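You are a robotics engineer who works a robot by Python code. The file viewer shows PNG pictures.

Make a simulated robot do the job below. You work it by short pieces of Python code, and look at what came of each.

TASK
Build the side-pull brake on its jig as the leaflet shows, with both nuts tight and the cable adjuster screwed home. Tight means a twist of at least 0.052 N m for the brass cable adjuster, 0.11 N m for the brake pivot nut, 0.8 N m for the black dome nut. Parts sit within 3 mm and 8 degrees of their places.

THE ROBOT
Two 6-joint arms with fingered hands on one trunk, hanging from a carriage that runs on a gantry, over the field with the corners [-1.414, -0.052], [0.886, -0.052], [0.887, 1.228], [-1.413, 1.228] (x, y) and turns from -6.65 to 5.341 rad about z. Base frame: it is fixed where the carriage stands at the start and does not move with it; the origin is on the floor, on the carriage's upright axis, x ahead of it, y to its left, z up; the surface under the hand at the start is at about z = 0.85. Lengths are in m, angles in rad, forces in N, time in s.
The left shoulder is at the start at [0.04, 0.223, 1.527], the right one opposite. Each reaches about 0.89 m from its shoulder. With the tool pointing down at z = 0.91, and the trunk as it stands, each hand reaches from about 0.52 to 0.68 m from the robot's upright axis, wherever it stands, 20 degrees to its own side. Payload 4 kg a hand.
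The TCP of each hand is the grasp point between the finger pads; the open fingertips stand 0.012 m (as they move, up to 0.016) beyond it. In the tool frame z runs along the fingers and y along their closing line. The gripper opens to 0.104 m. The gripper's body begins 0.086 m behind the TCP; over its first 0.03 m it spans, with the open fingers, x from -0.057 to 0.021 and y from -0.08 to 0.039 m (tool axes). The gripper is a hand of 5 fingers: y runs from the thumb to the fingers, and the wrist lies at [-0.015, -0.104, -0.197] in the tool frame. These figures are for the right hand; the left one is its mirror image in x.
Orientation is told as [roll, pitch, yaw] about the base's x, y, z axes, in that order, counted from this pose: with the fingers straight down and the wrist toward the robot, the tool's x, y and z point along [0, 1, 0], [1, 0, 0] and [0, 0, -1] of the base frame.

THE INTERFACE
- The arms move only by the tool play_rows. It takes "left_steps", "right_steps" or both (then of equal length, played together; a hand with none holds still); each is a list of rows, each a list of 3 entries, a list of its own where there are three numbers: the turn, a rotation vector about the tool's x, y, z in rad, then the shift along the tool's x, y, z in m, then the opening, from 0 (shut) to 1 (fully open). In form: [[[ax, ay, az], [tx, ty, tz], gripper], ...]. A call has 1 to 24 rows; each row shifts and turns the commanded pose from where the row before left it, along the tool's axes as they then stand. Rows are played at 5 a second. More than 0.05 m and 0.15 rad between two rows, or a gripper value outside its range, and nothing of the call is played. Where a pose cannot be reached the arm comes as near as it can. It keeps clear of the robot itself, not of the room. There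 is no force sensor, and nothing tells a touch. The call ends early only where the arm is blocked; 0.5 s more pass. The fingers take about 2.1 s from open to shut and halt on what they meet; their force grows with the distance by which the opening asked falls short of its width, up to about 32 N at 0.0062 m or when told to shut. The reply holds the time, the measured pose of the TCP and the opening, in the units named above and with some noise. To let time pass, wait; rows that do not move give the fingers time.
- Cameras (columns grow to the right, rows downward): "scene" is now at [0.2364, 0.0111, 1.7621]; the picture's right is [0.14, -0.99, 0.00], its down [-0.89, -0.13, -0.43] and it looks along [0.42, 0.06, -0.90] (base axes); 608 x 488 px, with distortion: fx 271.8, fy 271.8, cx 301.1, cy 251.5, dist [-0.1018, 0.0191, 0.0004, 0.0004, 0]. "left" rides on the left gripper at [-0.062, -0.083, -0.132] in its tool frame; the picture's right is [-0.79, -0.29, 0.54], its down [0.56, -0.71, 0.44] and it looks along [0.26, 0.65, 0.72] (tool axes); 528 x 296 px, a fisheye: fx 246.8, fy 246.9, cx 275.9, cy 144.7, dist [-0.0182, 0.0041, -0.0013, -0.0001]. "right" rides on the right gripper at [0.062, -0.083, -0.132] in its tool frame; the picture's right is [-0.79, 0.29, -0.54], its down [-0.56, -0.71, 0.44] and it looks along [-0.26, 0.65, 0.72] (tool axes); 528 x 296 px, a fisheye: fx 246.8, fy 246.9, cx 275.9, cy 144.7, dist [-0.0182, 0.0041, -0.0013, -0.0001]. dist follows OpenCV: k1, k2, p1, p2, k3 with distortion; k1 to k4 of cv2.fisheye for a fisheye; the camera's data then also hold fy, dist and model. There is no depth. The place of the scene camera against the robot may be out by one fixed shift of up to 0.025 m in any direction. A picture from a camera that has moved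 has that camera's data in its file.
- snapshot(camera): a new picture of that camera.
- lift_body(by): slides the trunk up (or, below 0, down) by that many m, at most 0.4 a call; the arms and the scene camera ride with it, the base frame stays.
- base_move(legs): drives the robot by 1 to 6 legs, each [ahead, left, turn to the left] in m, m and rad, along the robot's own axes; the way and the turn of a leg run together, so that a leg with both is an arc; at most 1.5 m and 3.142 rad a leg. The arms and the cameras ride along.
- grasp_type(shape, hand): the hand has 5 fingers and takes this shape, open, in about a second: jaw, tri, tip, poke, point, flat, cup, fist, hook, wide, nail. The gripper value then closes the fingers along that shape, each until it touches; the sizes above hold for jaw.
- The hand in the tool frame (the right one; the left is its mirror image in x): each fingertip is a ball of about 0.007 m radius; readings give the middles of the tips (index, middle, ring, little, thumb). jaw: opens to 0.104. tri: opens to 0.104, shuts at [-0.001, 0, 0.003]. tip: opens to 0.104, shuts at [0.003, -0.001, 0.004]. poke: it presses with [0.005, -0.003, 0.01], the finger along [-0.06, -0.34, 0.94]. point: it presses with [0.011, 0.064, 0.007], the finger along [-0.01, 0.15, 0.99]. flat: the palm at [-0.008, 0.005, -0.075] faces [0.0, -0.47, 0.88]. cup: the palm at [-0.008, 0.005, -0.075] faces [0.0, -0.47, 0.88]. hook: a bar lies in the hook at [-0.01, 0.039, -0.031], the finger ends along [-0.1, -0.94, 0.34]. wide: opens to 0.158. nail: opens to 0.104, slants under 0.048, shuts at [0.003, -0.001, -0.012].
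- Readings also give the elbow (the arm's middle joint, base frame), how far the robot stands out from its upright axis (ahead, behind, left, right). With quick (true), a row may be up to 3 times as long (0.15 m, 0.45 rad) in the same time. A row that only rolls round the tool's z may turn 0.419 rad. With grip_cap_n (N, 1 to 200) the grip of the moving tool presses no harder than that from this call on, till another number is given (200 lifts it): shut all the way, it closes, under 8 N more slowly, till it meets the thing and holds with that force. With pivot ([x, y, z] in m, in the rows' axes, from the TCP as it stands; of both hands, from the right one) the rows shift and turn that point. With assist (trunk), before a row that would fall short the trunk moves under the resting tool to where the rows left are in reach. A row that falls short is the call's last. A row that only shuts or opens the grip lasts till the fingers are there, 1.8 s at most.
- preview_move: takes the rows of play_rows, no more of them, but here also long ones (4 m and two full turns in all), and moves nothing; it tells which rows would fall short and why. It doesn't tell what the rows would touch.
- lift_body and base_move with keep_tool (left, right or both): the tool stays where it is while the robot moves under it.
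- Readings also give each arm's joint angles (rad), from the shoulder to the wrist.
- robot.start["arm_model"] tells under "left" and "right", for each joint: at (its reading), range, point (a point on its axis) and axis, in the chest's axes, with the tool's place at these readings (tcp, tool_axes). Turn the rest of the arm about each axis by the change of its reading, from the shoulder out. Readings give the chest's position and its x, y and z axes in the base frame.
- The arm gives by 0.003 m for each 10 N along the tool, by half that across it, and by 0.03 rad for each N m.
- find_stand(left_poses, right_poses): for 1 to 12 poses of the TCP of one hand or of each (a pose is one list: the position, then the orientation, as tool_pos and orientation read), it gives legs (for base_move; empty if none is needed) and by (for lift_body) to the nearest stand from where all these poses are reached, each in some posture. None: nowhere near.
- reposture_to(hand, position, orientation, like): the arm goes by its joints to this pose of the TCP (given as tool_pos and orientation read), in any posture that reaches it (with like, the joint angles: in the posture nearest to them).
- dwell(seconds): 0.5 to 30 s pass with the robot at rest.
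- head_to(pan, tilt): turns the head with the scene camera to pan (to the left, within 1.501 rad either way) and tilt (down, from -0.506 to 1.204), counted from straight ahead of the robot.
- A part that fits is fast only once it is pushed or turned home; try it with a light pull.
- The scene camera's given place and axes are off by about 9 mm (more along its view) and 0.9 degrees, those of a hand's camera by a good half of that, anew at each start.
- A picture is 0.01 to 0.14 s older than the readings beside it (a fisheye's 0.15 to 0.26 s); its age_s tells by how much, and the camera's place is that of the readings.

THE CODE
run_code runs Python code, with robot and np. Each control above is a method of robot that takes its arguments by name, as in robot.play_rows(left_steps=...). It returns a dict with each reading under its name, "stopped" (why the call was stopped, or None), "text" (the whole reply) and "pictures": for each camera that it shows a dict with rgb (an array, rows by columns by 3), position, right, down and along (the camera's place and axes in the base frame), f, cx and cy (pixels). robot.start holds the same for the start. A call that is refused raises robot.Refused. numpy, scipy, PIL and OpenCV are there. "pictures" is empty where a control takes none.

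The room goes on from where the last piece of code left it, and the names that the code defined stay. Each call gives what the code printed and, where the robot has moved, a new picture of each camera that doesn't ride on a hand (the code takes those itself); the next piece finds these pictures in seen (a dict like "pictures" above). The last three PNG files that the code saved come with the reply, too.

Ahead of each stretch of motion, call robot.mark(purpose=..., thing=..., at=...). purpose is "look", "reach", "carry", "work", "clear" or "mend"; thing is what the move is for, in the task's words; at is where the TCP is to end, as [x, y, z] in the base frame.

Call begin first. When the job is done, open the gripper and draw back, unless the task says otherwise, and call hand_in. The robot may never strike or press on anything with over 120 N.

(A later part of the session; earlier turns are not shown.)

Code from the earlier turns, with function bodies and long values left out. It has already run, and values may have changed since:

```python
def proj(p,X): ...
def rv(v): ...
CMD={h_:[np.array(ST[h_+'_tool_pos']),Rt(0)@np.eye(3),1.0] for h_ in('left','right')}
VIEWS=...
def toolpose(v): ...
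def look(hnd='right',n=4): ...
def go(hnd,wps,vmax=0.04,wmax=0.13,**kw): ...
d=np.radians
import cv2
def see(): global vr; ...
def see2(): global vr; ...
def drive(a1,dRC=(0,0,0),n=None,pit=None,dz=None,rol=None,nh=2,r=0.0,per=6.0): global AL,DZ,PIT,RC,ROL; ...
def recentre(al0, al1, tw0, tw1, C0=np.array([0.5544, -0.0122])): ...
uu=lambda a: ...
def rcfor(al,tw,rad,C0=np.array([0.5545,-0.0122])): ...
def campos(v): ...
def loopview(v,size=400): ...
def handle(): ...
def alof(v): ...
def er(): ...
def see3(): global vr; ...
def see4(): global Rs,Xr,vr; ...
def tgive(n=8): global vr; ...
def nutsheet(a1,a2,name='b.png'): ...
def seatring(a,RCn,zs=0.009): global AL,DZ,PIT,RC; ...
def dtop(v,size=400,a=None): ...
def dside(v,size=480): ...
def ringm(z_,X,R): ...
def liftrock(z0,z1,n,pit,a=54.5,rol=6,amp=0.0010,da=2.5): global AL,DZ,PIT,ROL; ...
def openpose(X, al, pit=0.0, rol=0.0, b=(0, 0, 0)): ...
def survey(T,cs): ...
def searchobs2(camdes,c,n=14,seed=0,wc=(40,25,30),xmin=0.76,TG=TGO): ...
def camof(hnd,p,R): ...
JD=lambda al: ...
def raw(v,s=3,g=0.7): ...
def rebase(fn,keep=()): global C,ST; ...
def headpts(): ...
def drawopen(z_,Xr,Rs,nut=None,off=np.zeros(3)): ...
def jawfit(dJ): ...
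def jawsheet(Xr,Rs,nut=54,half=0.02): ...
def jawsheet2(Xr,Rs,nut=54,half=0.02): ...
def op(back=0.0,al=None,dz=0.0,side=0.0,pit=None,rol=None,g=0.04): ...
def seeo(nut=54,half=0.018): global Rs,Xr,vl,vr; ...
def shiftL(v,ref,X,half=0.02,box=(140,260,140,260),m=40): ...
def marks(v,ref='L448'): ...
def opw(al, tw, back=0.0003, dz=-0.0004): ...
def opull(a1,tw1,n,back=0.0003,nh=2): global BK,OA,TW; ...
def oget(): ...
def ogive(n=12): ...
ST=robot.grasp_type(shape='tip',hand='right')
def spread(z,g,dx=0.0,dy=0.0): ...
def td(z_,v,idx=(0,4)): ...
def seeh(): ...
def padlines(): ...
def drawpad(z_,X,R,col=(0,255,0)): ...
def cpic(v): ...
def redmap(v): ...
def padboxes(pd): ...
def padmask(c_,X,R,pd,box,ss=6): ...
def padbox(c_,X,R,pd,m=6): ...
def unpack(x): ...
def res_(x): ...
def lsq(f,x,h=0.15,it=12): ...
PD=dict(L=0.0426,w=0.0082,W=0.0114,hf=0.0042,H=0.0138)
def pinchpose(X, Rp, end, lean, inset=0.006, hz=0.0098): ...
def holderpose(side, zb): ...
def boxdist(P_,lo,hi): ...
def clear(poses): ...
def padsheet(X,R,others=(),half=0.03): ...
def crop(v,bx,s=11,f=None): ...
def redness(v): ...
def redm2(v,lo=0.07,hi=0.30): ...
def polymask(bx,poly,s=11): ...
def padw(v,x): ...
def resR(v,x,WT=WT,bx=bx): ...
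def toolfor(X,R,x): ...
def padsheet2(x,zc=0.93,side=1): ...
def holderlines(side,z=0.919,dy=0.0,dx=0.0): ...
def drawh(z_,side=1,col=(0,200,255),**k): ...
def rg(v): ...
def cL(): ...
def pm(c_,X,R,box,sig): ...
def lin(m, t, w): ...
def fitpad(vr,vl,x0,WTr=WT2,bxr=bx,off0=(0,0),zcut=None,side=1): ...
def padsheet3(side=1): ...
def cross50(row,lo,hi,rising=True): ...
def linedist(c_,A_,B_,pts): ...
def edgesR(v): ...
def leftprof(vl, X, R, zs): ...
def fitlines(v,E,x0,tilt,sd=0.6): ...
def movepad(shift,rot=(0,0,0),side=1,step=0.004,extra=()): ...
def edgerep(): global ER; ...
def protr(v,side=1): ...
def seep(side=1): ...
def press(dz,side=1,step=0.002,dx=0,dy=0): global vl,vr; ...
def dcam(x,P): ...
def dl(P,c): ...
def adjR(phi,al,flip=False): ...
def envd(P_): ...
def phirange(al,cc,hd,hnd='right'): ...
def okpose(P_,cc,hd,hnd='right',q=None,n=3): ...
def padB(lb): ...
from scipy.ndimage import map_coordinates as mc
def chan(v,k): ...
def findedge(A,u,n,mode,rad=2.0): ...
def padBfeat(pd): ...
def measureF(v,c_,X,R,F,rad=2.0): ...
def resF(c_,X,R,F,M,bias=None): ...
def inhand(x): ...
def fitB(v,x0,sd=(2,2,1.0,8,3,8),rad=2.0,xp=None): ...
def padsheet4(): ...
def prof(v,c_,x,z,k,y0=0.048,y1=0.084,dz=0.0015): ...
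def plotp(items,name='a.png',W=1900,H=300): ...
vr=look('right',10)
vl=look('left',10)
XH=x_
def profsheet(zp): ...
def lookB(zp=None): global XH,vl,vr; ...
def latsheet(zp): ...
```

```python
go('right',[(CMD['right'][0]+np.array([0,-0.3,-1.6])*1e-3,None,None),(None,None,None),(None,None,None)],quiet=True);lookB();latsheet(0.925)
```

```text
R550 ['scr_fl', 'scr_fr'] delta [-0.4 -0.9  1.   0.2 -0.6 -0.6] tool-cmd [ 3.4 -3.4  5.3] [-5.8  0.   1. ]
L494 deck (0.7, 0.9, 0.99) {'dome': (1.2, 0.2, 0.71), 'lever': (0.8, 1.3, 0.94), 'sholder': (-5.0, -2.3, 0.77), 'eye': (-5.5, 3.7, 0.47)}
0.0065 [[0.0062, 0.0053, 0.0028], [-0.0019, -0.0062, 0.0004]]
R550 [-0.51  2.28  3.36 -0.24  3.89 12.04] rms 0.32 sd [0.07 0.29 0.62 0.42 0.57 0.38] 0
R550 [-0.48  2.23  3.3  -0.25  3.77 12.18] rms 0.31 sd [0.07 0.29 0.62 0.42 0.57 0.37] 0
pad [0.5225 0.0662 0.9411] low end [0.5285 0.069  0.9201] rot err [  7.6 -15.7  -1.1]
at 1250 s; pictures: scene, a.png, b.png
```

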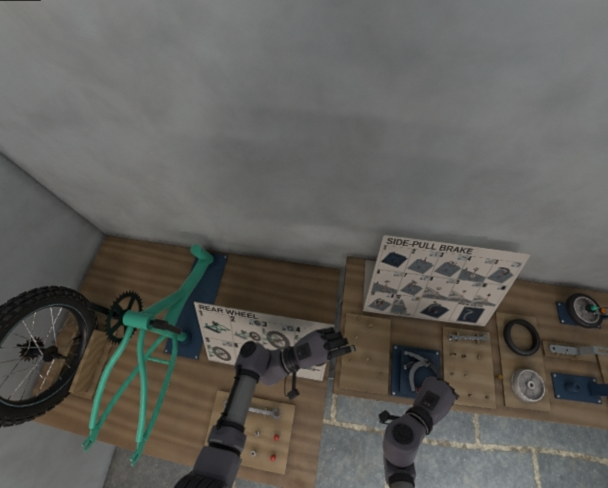

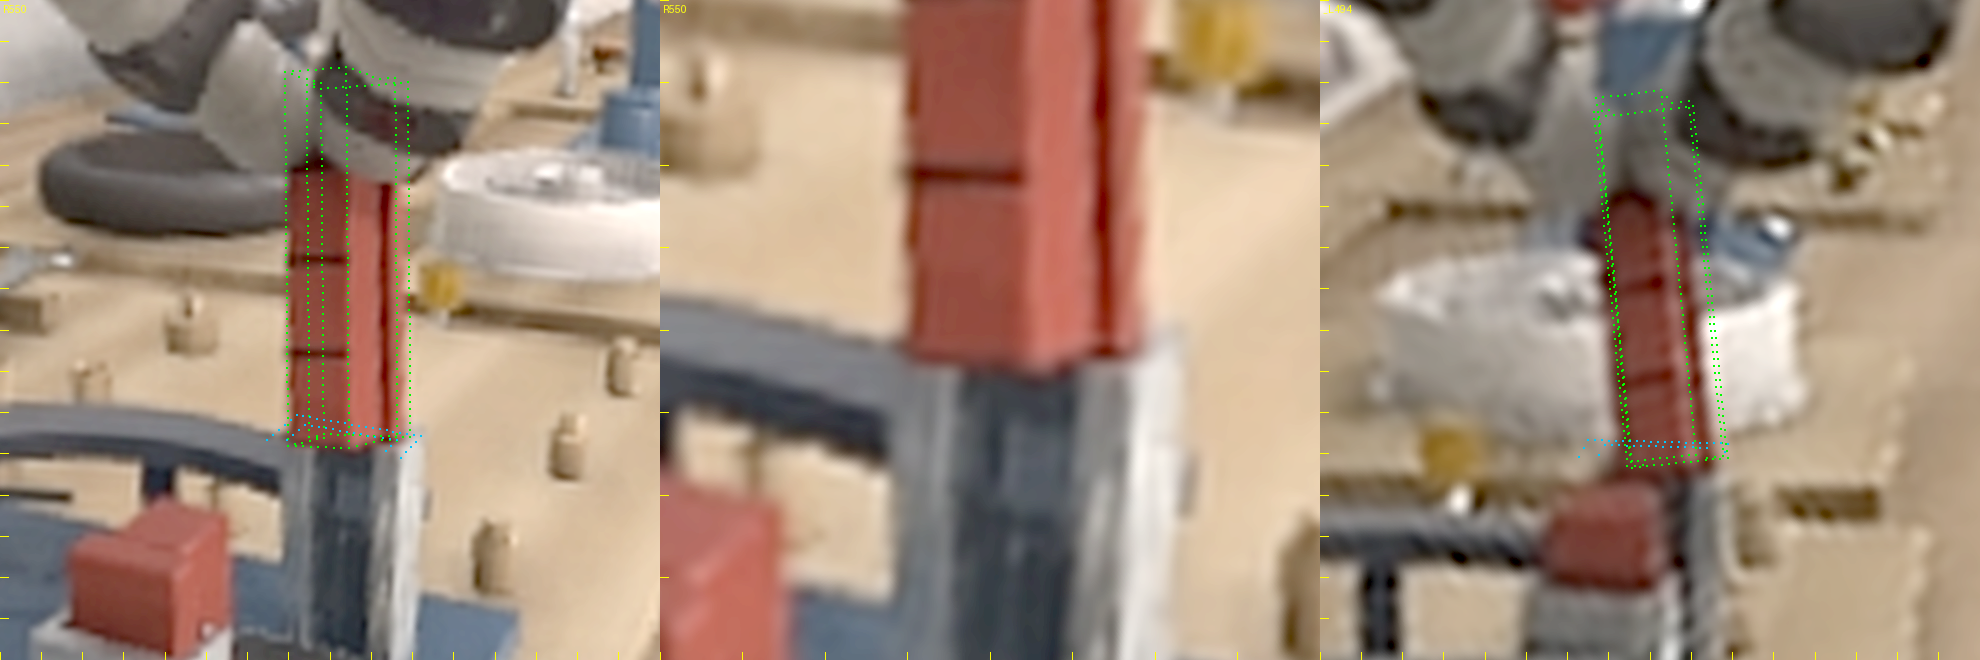

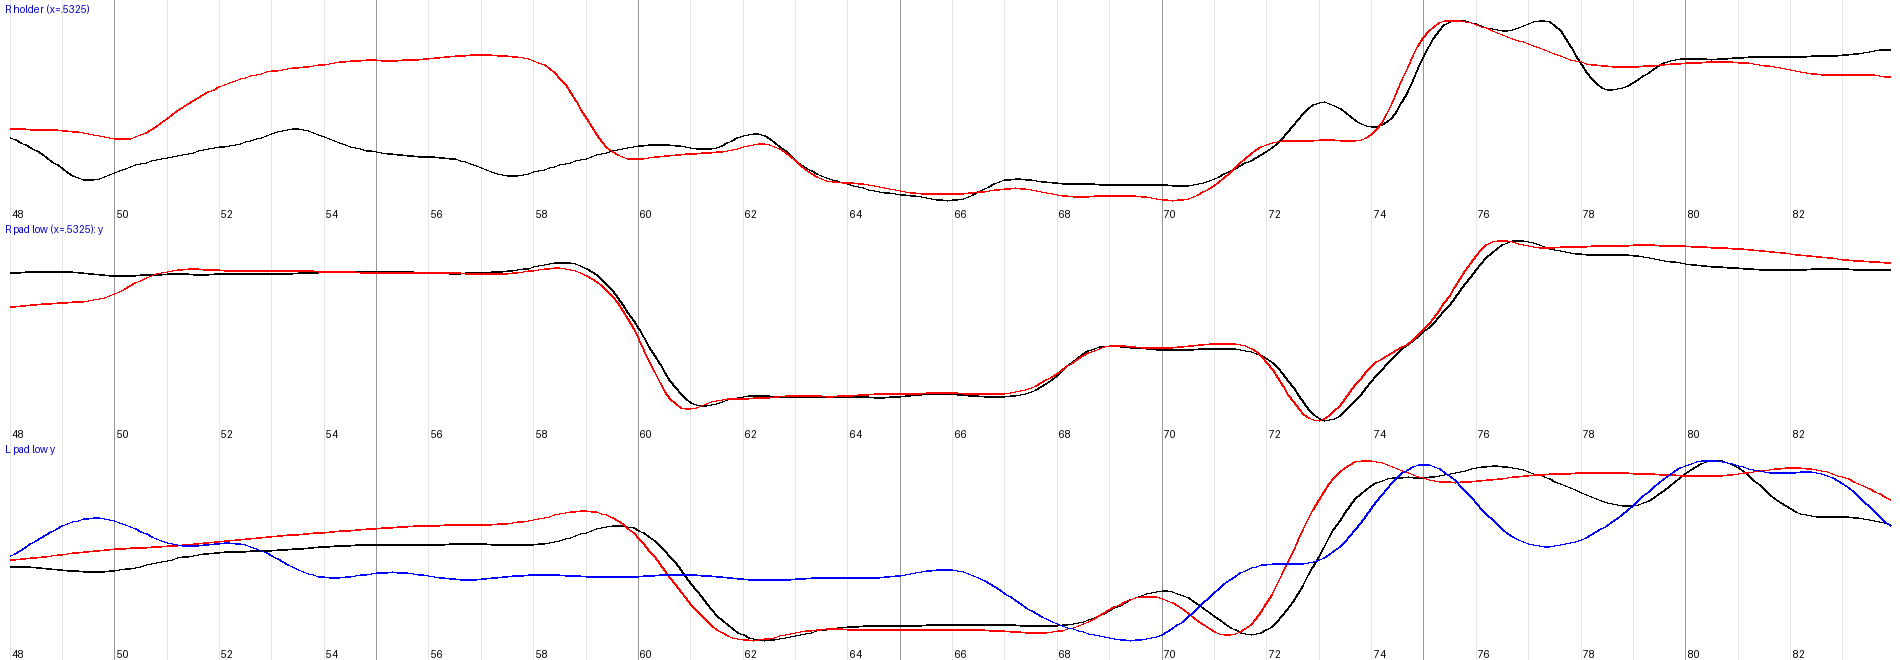

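```python
go('right',[(CMD['right'][0]+np.array([-1.3,-1.1,0])*1e-3,None,None),(None,None,None),(None,None,None)],quiet=True);lookB();latsheet(0.925)
```

```text
R551 ['scr_bl', 'scr_fl', 'scr_fr'] delta [-0.1 -0.2  1.2 -0.1 -1.7 -0.6] tool-cmd [ 3.7 -3.6  4.3] [-5.5  0.2  3.2]
L495 deck (0.6, 0.9, 0.99) {'dome': (1.8, -0.2, 0.74), 'lever': (0.9, 1.1, 0.95), 'sholder': (-4.9, -2.4, 0.79), 'eye': (-5.6, 3.4, 0.48)}
0.0068 [[0.0062, 0.0053, 0.0028], [-0.0019, -0.0062, 0.0004]]
R551 [-0.64  1.75  2.04  0.01  2.77 14.28] rms 0.22 sd [0.06 0.25 0.54 0.39 0.63 0.37] 2
R551 [-0.64  1.7   1.96 -0.    2.67 14.38] rms 0.22 sd [0.06 0.24 0.53 0.4  0.66 0.38] 2
pad [0.5205 0.065  0.9398] low end [0.5268 0.0686 0.919 ] rot err [  9.8 -16.9  -0.8]
at 1251 s; pictures: scene, a.png, b.png
```

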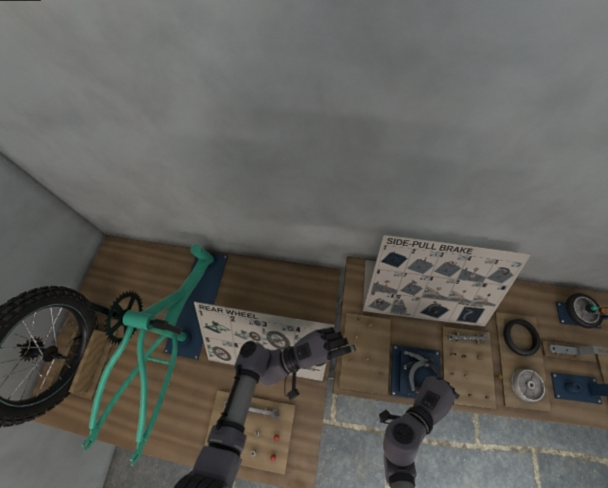

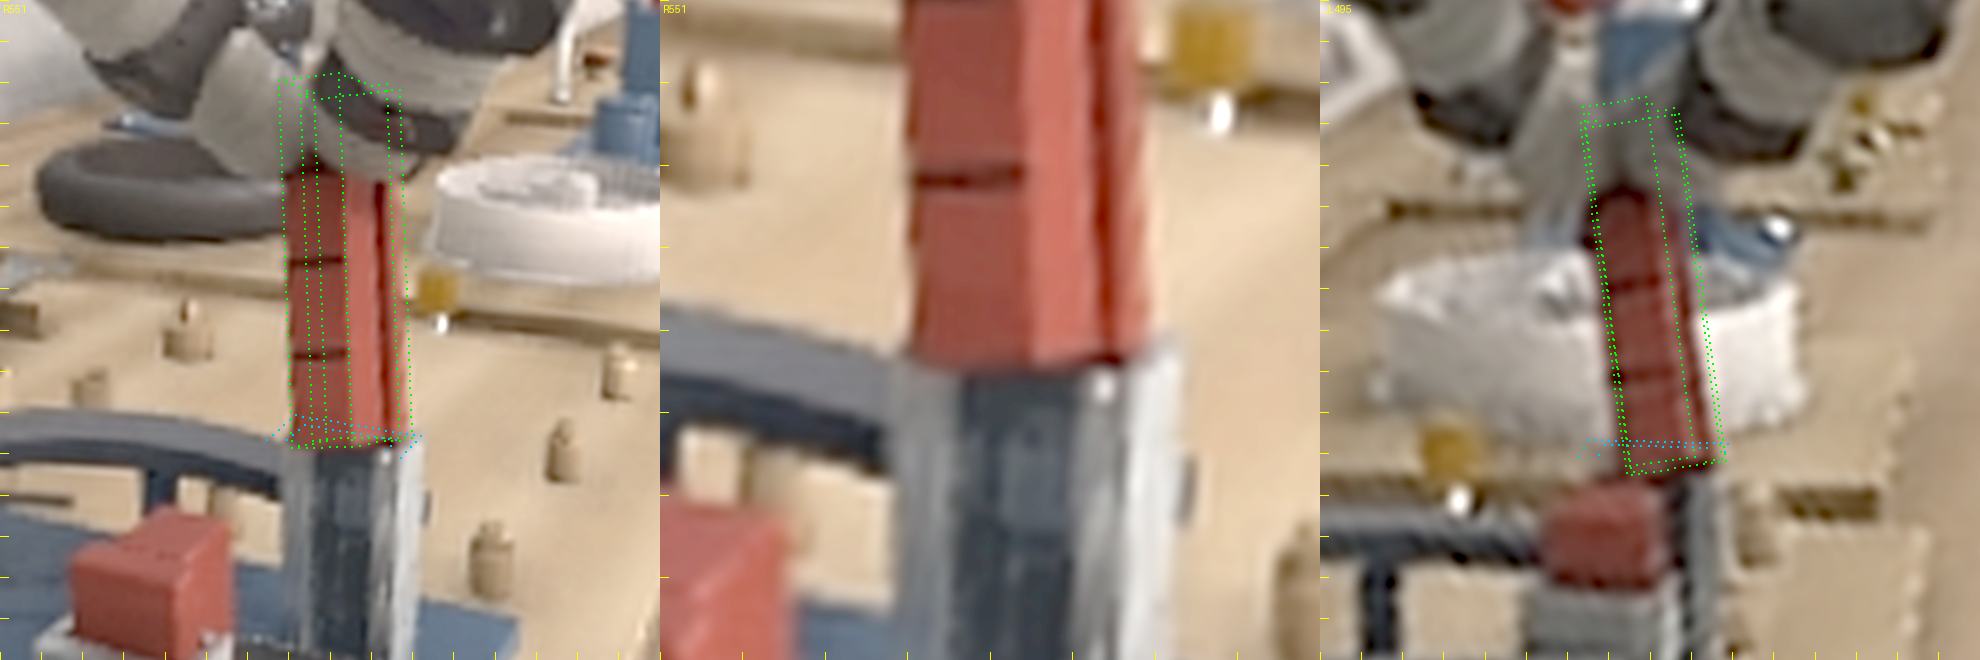

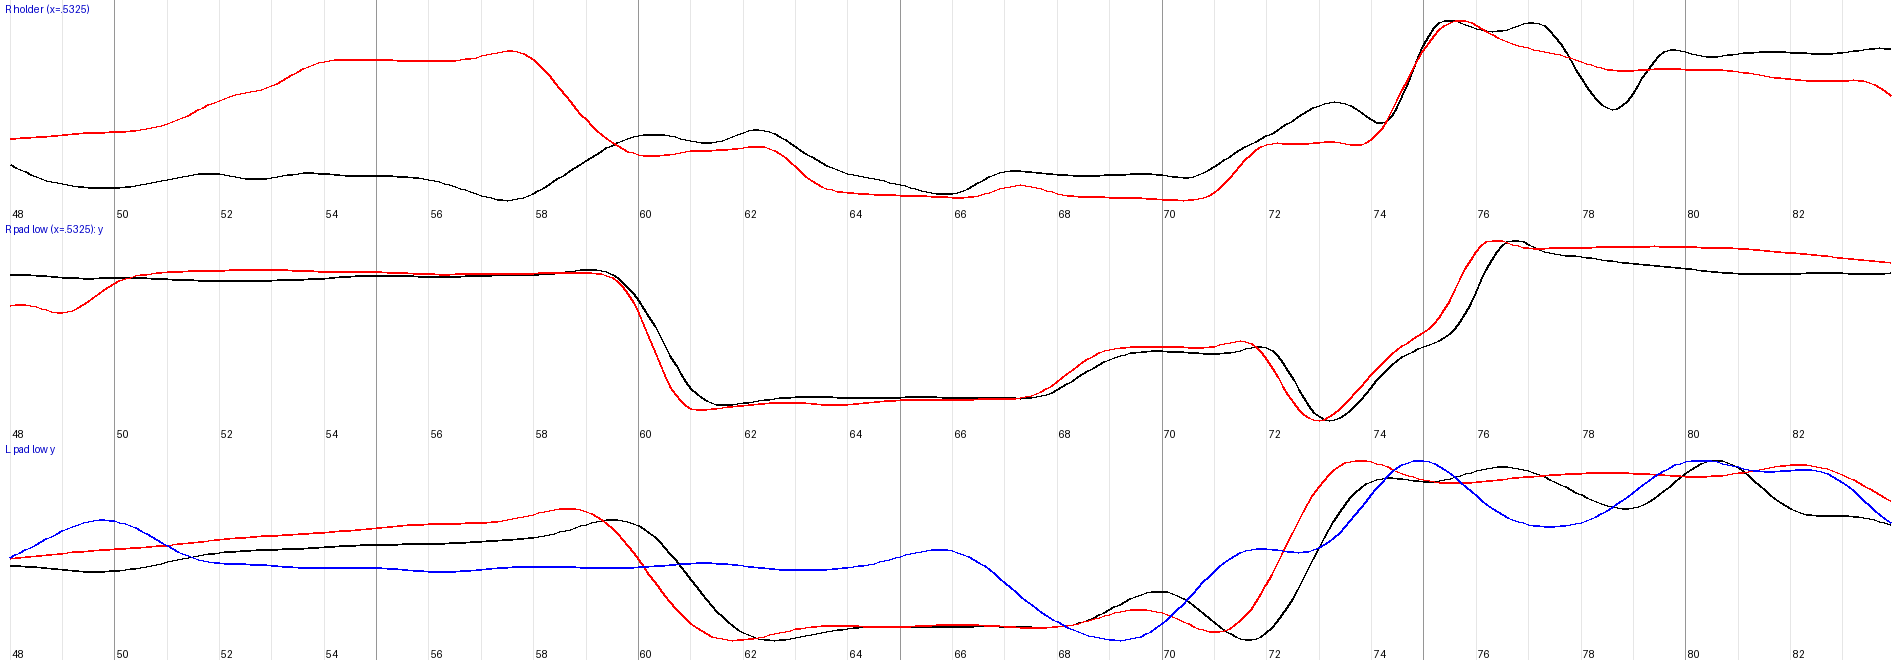

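```python
c_p=CMD['right'][0].copy()
go('right',[(c_p+np.array([0,0,1.5])*1e-3,None,None),(c_p+np.array([-1.5,-1.3,1.5])*1e-3,None,None),(None,None,None),(None,None,None)],quiet=True);lookB();latsheet(0.925)
```

```text
R552 ['scr_fl'] delta [-0.4 -1.2  0.5  1.4 -0.6 -0.3] tool-cmd [ 3.7 -3.7  4.3] [-6.3  1.4  1.2]
L496 deck (0.7, 1.0, 0.99) {'dome': (1.1, 0.0, 0.69), 'lever': (0.8, 1.2, 0.96), 'sholder': (-5.0, -2.3, 0.78), 'eye': (-5.5, 3.6, 0.46)}
0.0068 [[0.0055, 0.005, 0.0021], [-0.0019, -0.0062, 0.0004]]
R552 [-0.49  1.29  0.98  0.6   1.06 15.05] rms 0.22 sd [0.06 0.22 0.48 0.38 0.52 0.34] 2
R552 [-0.5   1.31  1.05  0.55  1.   15.07] rms 0.21 sd [0.06 0.21 0.45 0.37 0.51 0.34] 2
pad [0.5187 0.0636 0.9407] low end [0.5257 0.0674 0.9202] rot err [ 10.5 -18.5  -1.3]
at 1252 s; pictures: scene, a.png, b.png
```

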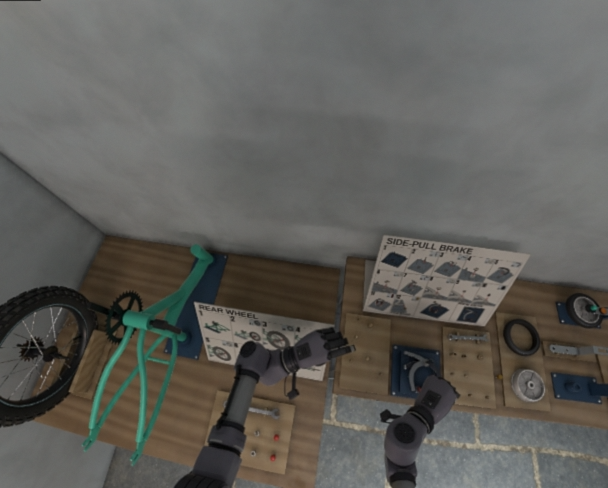

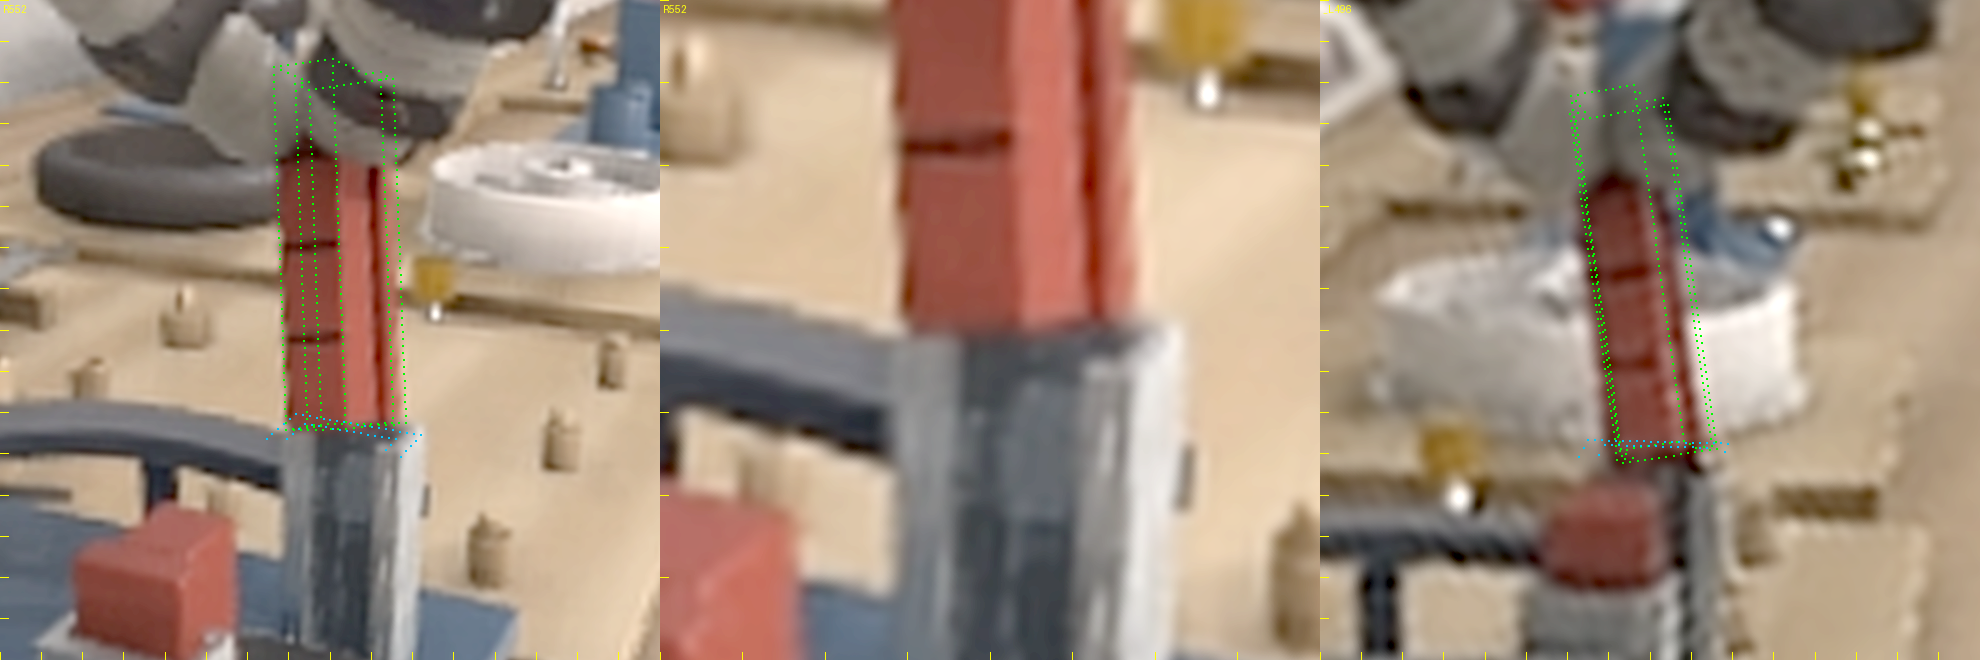

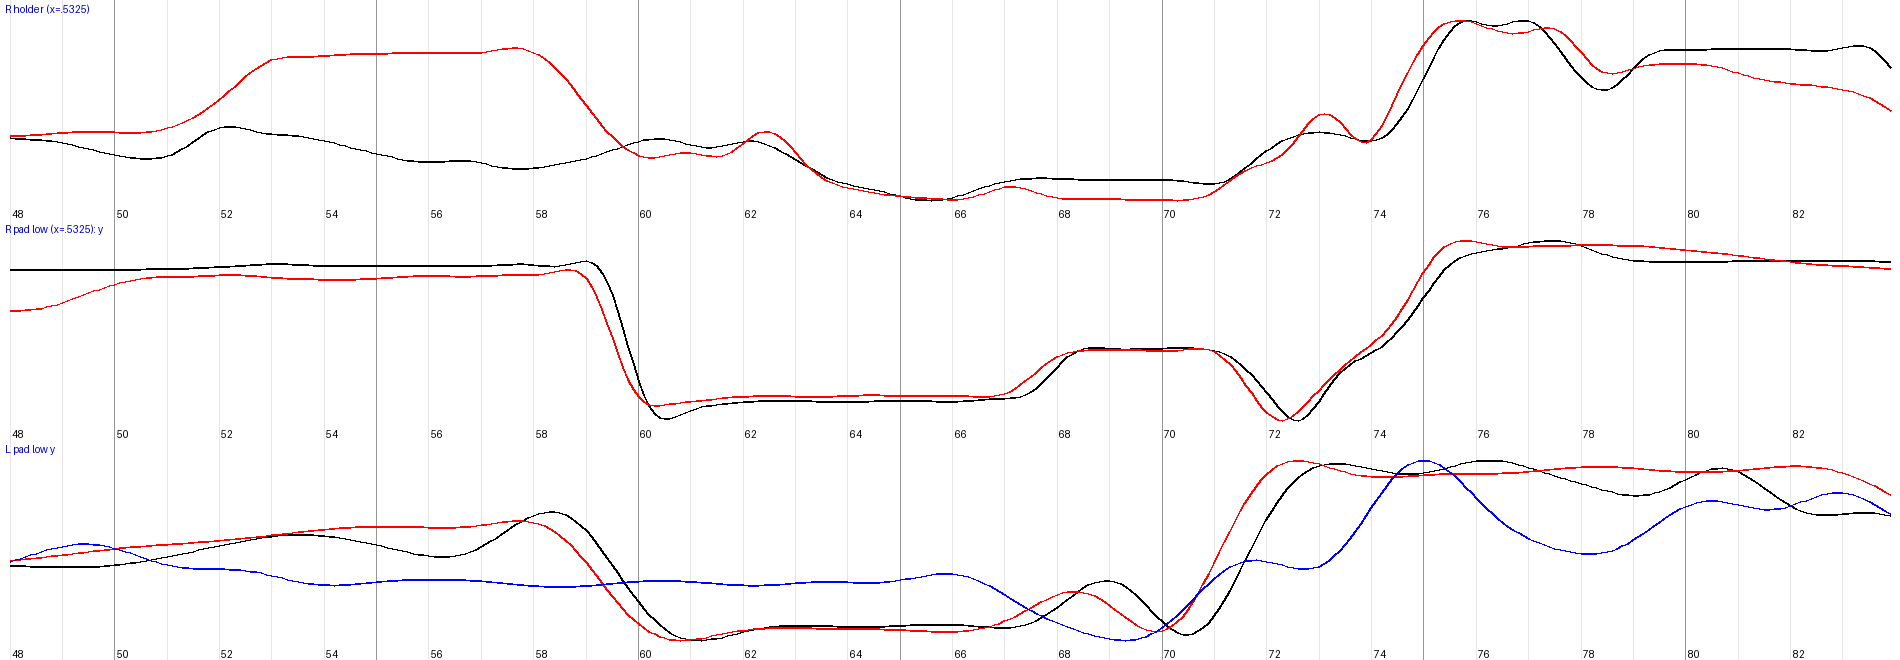

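```python
c_p=CMD['right'][0].copy()
go('right',[(c_p+np.array([0,0,-2.8])*1e-3,None,None,0.0015),(None,None,None),(None,None,None)],quiet=True);lookB();latsheet(0.925)
```

```text
R553 ['scr_bl', 'scr_fl'] delta [ 0.6 -0.6  0.7  0.5 -1.1 -0.8] tool-cmd [ 3.6 -3.4  4.8] [-4.8  1.   1.4]
L497 deck (0.7, 0.9, 0.99) {'dome': (0.8, 0.6, 0.71), 'lever': (0.9, 1.3, 0.94), 'sholder': (-5.0, -2.1, 0.78), 'eye': (-5.3, 4.0, 0.44)}
0.0068 [[0.0062, 0.005, 0.0025], [-0.0019, -0.0062, 0.0004]]
R553 [-0.87  1.56  1.49 -0.41  1.6  14.56] rms 0.22 sd [0.07 0.22 0.45 0.4  0.71 0.38] 2
R553 [-0.86  1.58  1.54 -0.43  1.59 14.59] rms 0.22 sd [0.07 0.22 0.46 0.4  0.77 0.39] 2
pad [0.5188 0.0639 0.9389] low end [0.5255 0.0676 0.9183] rot err [  9.9 -17.9  -0.4]
at 1253 s; pictures: scene, a.png, b.png
```

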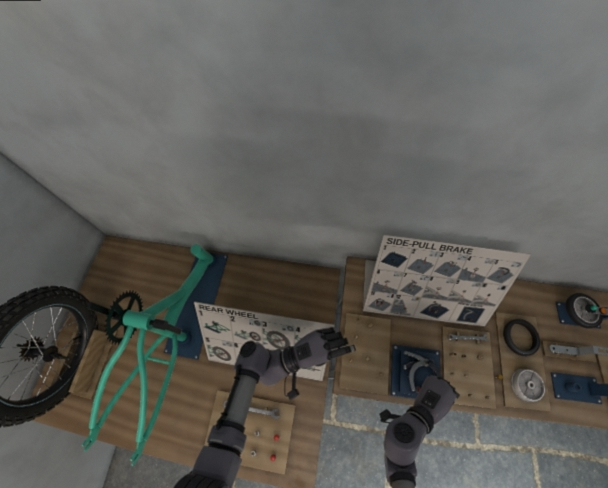

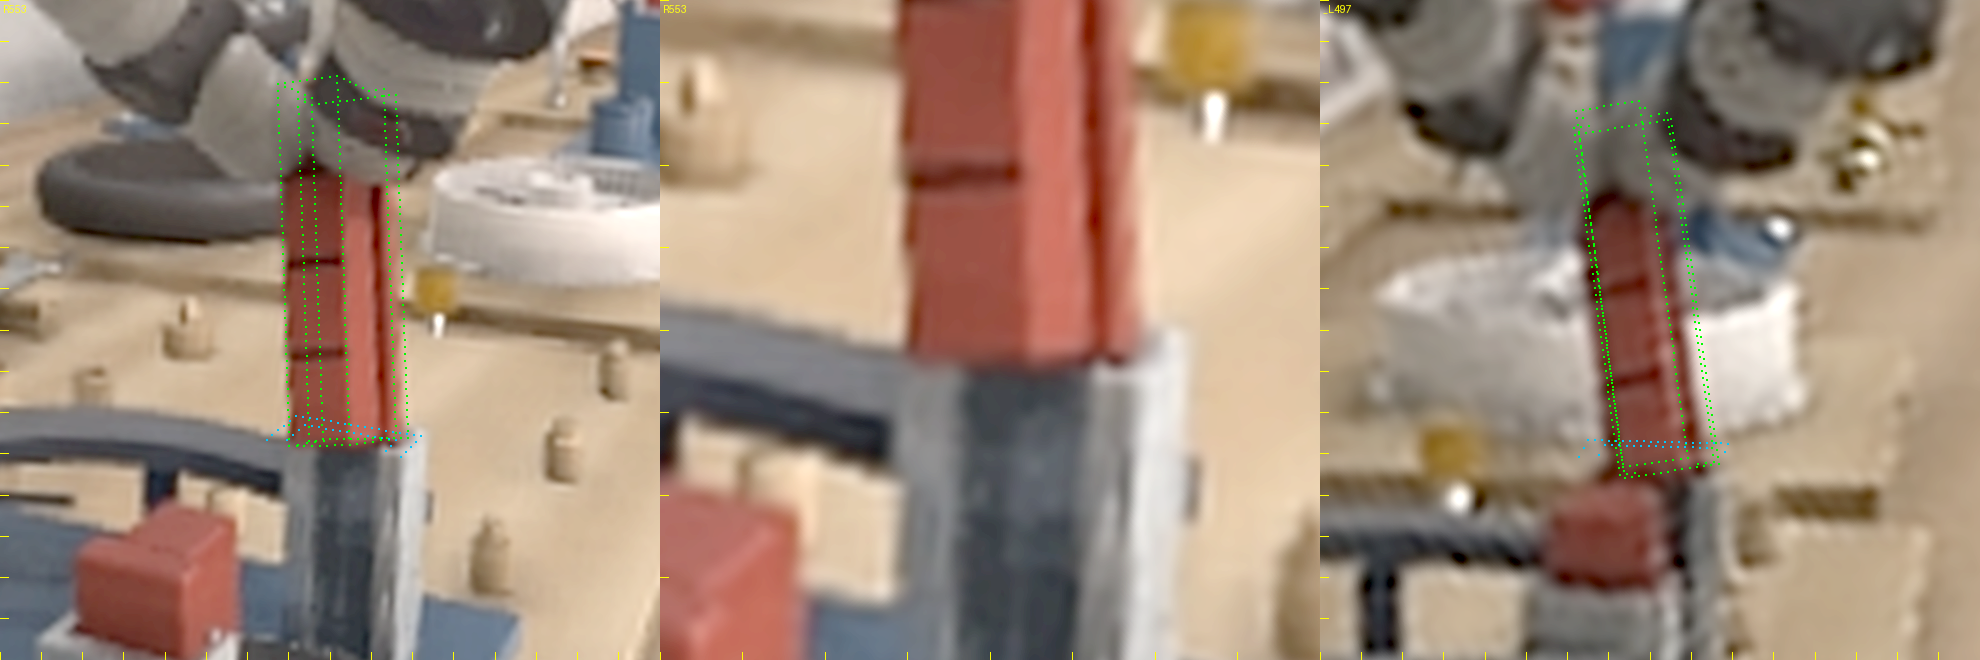

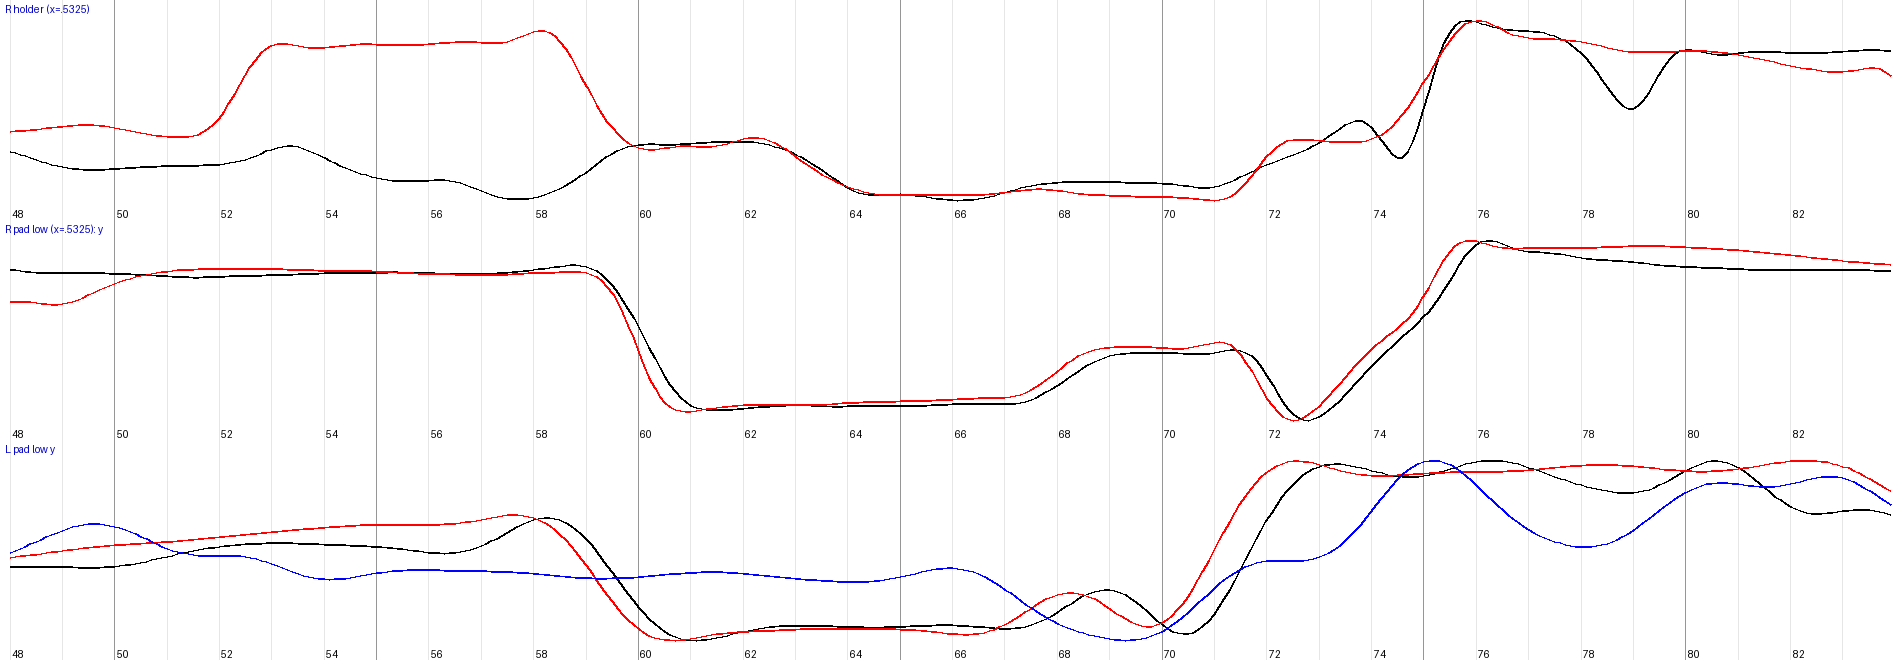

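```python
def padsurf(W=11.9,w=8.1,hf=4.2,H=14.0,st=0.15):
    prof_=np.array([(-W/2,0),(-W/2,hf),(-w/2,hf),(-w/2,H),(w/2,H),(w/2,hf),(W/2,hf),(W/2,0),(-W/2,0)]);ed=np.concatenate([np.linspace(a,b,int(np.linalg.norm(b-a)/st)+2) for a,b in zip(prof_[:-1],prof_[1:])])
    S=[np.c_[ed[:,1],ed[:,0],np.full(len(ed),z)] for z in np.arange(0,9,st)]
    yy,xx=np.meshgrid(np.arange(-W/2,W/2,st),np.arange(0,H,st));m=(xx<hf)|(abs(yy)<w/2);S.append(np.c_[xx[m],yy[m],np.zeros(m.sum())]);return np.concatenate(S)
PS=padsurf()
def dip(dx,dy,rvec):
    Q=PS@rv(d(np.array(rvec,float))).T+[0.65+dx,dy,0];x,y=Q[:,0],abs(Q[:,1])
    solid=(x>-2.2)&(x<6.8)&(y<8.3)&~((x>0)&(x<5.5)&(y<6.4))&~((x>0)&(y<4.6))
    return Q[solid,2].min() if solid.any() else 9
for rvec in ((10,-18,-1),(10,-18,-4),(10,-18,2)):
    print(rvec,'rows dy, cols dx',np.arange(-1.5,3.1,0.5))
    for dy in (-1,-0.5,0,0.5,1,1.5,2,2.5):print('%4.1f'%dy,' '.join('%5.1f'%dip(dx,dy,rvec) for dx in np.arange(-1.5,3.1,0.5)))
def rectp(v,c_,X0,half=0.012,res=0.0001,k='r'):
    yy,zz=np.meshgrid(np.arange(-half,half,res),np.arange(half,-half,-res));u_=np.array(proj(c_,np.c_[np.full(yy.size,X0[0]),X0[1]+yy.ravel(),X0[2]+zz.ravel()]));return mc(chan(v,k),[u_[:,1],u_[:,0]],order=3).reshape(yy.shape).astype(np.float32)
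def shiftp(A,B,box,m=35):
    y0,y1,x0,x1=box;r_=cv2.matchTemplate(B[y0-m:y1+m,x0-m:x1+m],A[y0:y1,x0:x1],cv2.TM_CCOEFF_NORMED);_,mx,_,l_=cv2.minMaxLoc(r_);return np.array([(l_[0]-m)*0.1,-(l_[1]-m)*0.1,mx])
G0=np.array([0.537,0.066,0.9335])
for a,b in (('R545','L489'),('R547','L491'),('R548','L492'),('R549','L493'),('R550','L494'),('R551','L495'),('R552','L496'),('R553','L497')):
    pr=shiftp(rectp('R553',cpic('R553'),G0),rectp(a,cpic(a),G0),(75,165,55,195));hr=shiftp(rectp('R553',cpic('R553'),[0.5325,0.068,0.899],0.022),rectp(a,cpic(a),[0.5325,0.068,0.899],0.022),(60,400,110,340))
    pl=shiftp(rectp('L497',cL(),G0-[0,0,0.003]),rectp(b,cL(),G0-[0,0,0.003]),(75,165,50,190));hl=shiftp(rectp('L497',cL(),[0.5325,0.03,0.9],0.04),rectp(b,cL(),[0.5325,0.03,0.9],0.04),(100,700,60,740))
    r_,l_=(pr-hr)[:2],(pl-hl)[:2];A=np.array([[-0.48,1,0],[-0.42,0,1],[-0.115,1,0],[-0.21,0,1]]);w_=np.array([2,2,1,1.])
    s3=np.linalg.lstsq(A*w_[:,None],np.r_[r_,l_]*w_,rcond=None)[0];print(a,r_.round(2),l_.round(2),'->',s3.round(2),'res',(A@s3-np.r_[r_,l_]).round(2),np.round([pr[2],hr[2],pl[2],hl[2]],2))
```

```text
(10, -18, -1) rows dy, cols dx [-1.5 -1.  -0.5  0.   0.5  1.   1.5  2.   2.5  3. ]
-1.0  -1.0  -1.0  -1.0  -1.0  -1.0  -1.0  -1.0  -1.0  -1.0  -1.0
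-0.5  -1.0  -1.0  -0.8  -0.8  -0.8  -0.8  -0.8  -0.8  -0.8  -0.8
 0.0  -1.0  -1.0  -0.3   1.2   2.0   0.2   0.0  -0.1  -0.3  -0.5
 0.5  -1.0  -1.0  -0.3   1.2   2.7   0.2   0.0  -0.1  -0.3  -0.5
 1.0  -1.0  -1.0  -0.3   1.0   1.0   0.2   0.0  -0.1  -0.3  -0.5
 1.5  -1.0  -1.0  -0.3   0.9   0.9   0.7   0.5   0.5   0.5   0.5
 2.0  -1.0  -1.0  -0.3   0.8   0.8   0.8   0.8   0.8   0.8   0.8
 2.5  -1.0  -1.0  -0.3   0.7   0.7   0.7   0.7   0.7   0.7   0.7
(10, -18, -4) rows dy, cols dx [-1.5 -1.  -0.5  0.   0.5  1.   1.5  2.   2.5  3. ]
-1.0  -1.1  -1.1  -1.1  -1.1  -1.1  -1.1  -1.1  -1.1  -1.1  -1.1
-0.5  -1.1  -1.1  -1.1  -0.9  -0.9  -0.9  -0.9  -0.9  -0.9  -0.9
 0.0  -1.1  -1.1  -1.1   0.2   1.1   1.1   0.1  -0.1  -0.3  -0.4
 0.5  -1.1  -1.1  -1.1   0.2   1.7   2.0   0.1  -0.1  -0.3  -0.4
 1.0  -1.1  -1.1  -1.1   0.2   1.0   1.0   0.1  -0.1  -0.3  -0.4
 1.5  -1.1  -1.1  -1.1   0.2   0.9   0.9   0.1  -0.1  -0.3  -0.3
 2.0  -1.1  -1.1  -1.1   0.2   0.8   0.8   0.8   0.8   0.8   0.8
 2.5  -1.1  -1.1  -1.1   0.2   0.7   0.7   0.7   0.7   0.7   0.7
(10, -18, 2) rows dy, cols dx [-1.5 -1.  -0.5  0.   0.5  1.   1.5  2.   2.5  3. ]
-1.0  -1.0  -1.0  -1.0  -1.0  -1.0  -1.0  -1.0  -1.0  -1.0  -1.0
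-0.5  -1.0  -0.9  -0.7  -0.7  -0.7  -0.7  -0.7  -0.7  -0.7  -0.7
 0.0  -1.0  -0.9   0.4   1.9   0.3   0.2  -0.0  -0.1  -0.3  -0.5
 0.5  -1.0  -0.9   0.4   1.9   0.3   0.2  -0.0  -0.1  -0.3  -0.5
 1.0  -1.0  -0.9   0.4   0.9   0.3   0.2  -0.0  -0.1  -0.3  -0.5
 1.5  -1.0  -0.9   0.4   0.8   0.8   0.8   0.8   0.8   0.8   0.8
 2.0  -1.0  -0.9   0.4   0.8   0.8   0.8   0.8   0.8   0.8   0.8
 2.5  -1.0  -0.9   0.4   0.7   0.7   0.7   0.7   0.7   0.7   0.7
R545 [ 1.5 -1.1] [ 3.  -0.6] -> [3.68 3.3  0.39] res [ 0.03 -0.05 -0.13  0.22] [0.97 0.97 0.97 0.97]
R547 [1.4 0.1] [1.9 0.7] -> [1.74 2.21 0.88] res [-0.03  0.05  0.11 -0.19] [0.97 0.97 0.95 0.97]
R548 [1.7 1.3] [1.9 1. ] -> [0.06 1.76 1.26] res [ 0.04 -0.06 -0.14  0.25] [0.77 0.96 0.97 0.98]
R549 [1.2 0.5] [1.1 1.4] -> [0.86 1.53 1.01] res [-0.08  0.14  0.33 -0.58] [0.99 0.97 0.96 0.98]
R550 [ 0.6 -0.2] [ 1.4 -0.1] -> [1.77 1.48 0.49] res [ 0.03 -0.05 -0.12  0.22] [0.99 0.98 0.99 0.98]
R551 [0.7 0.2] [1.  0.9] -> [1.45 1.35 0.89] res [-0.05  0.08  0.18 -0.32] [1.   0.99 0.97 0.98]
R552 [-0.1  1.3] [-0.2  1.9] -> [0.5  0.09 1.61] res [-0.06  0.1   0.23 -0.4 ] [0.99 0.98 0.97 0.99]
R553 [0. 0.] [0. 0.] -> [0. 0. 0.] res [0. 0. 0. 0.] [1. 1. 1. 1.]
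at 1253 s; pictures: none, as the robot has not moved
```

```python
def standup(rot,sh,n=3):
    X,R=padw(vr,XH);lo=X+R[:,0]*PD['L']/2+R[:,2]*0.002;pp,RR=toolpose(vr);c_p,c_R=CMD['right'][0].copy(),CMD['right'][1].copy();wps=[]
    for t in np.arange(1,n+1)/n:
        dR=rv(d(np.array(rot,float))*t);wps.append((c_p+lo+dR@(pp-lo)-pp+np.array(sh)*1e-3*t**0.7,dR@c_R,None))
    go('right',wps+[(None,None,None)]*2,quiet=True)
standup((-4.5,8,0),(0,-0.5,-3.5));lookB()
```

```text
R554 ['scr_fl'] delta [-0.4 -0.5  0.4  0.7 -0.7 -0.1] tool-cmd [ 4.3 -3.7  4.7] [-3.6 -7.   1.7]
L498 deck (0.9, 1.2, 0.99) {'dome': (0.4, 0.4, 0.74), 'lever': (0.7, 1.2, 0.94), 'sholder': (-5.0, -2.3, 0.79), 'eye': (-5.4, 4.3, 0.32)}
0.0068 [[0.0062, 0.005, 0.0025], [-0.0019, -0.0062, 0.0004]]
R554 [-0.99  1.82  2.19 -0.51  5.04 15.38] rms 0.29 sd [0.09 0.3  0.73 0.46 1.53 0.64] 3
R554 [-1.    1.86  2.25 -0.55  5.1  15.3 ] rms 0.29 sd [0.09 0.3  0.72 0.45 1.52 0.64] 3
pad [0.5222 0.0652 0.9373] low end [0.5248 0.0675 0.9155] rot err [ 6.2 -6.9 -0.5]
at 1254 s; pictures: scene, a.png
```

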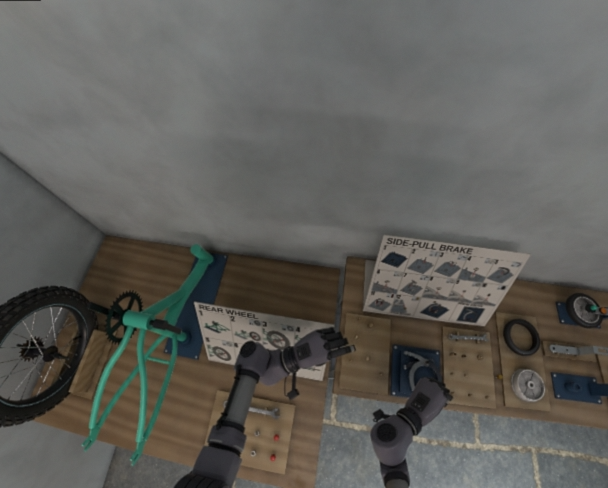

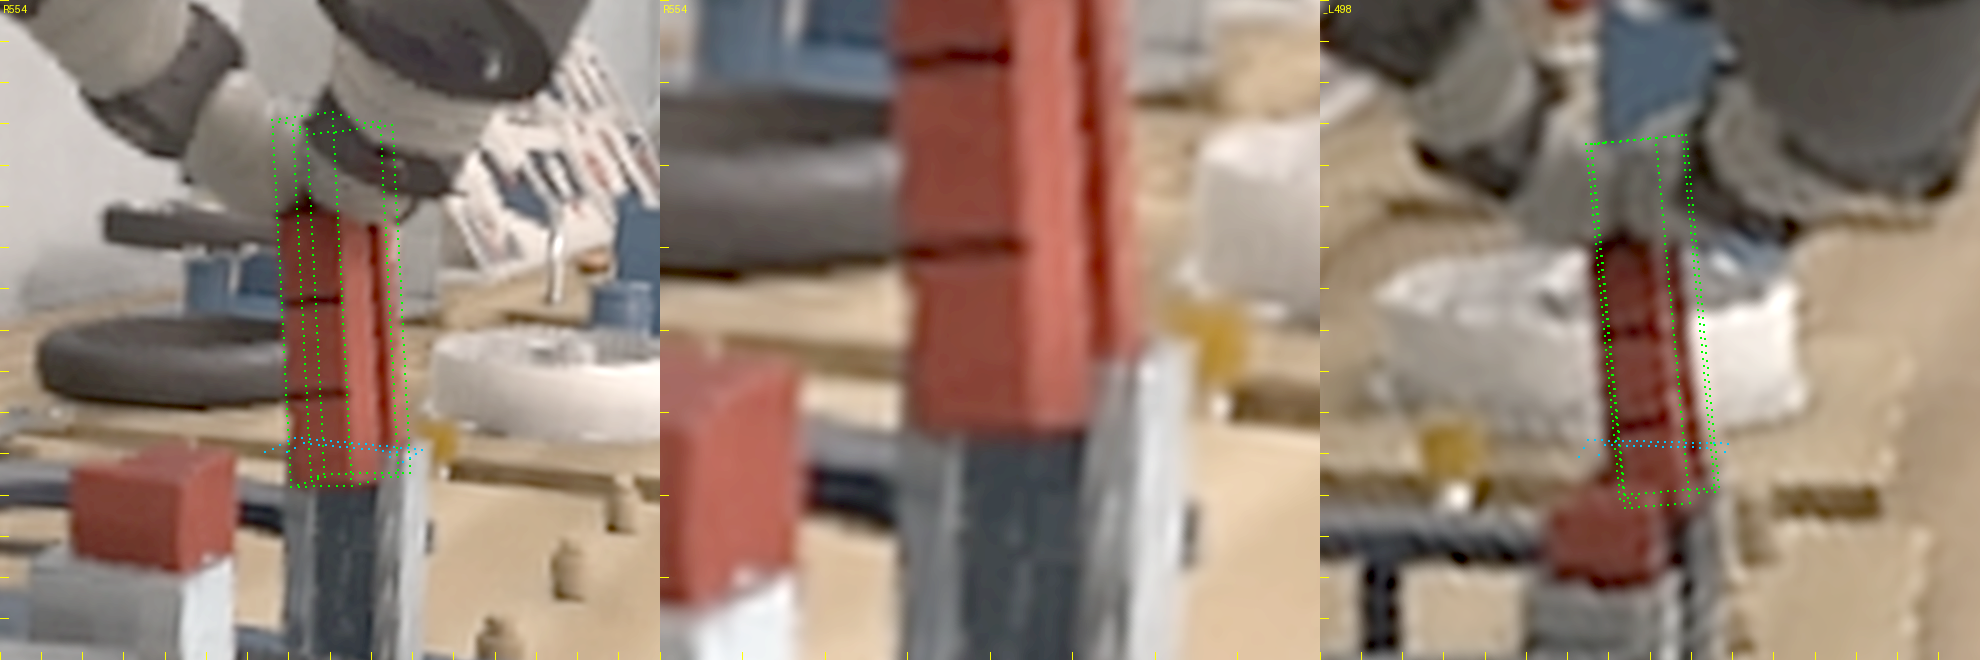

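```python
standup((-6,7,0),(0.3,-0.3,-3.0))
go('right',[(CMD['right'][0]+np.array([0,0,-6])*1e-3,None,None,0.003),(None,None,None),(None,None,None)],quiet=True)
vr=look('right',10);vl=look('left',8);marks(vl);print(ST['right_width'],VIEWS[vr][1]['tips'][[0,4]].tolist());padsheet4()
```

```text
R555 ['scr_fl'] delta [-0.  -0.5  0.4  0.9 -0.4 -0.5] tool-cmd [ 3.6 -3.3  5.5] [-7.7 -0.9  4.6]
L499 deck (0.7, 1.1, 0.99) {'dome': (0.4, 0.4, 0.71), 'lever': (0.7, 1.7, 0.93), 'sholder': (-5.1, -1.6, 0.76), 'eye': (-6.7, 3.1, 0.31)}
0.0039 [[0.0064, 0.0053, 0.0037], [-0.0001, -0.0063, 0.0019]]
pad [0.5243 0.0675 0.9297] low end [0.5241 0.0675 0.9077] rot err [-0.1  0.4 -0.4]
at 1257 s; pictures: scene, a.png
```

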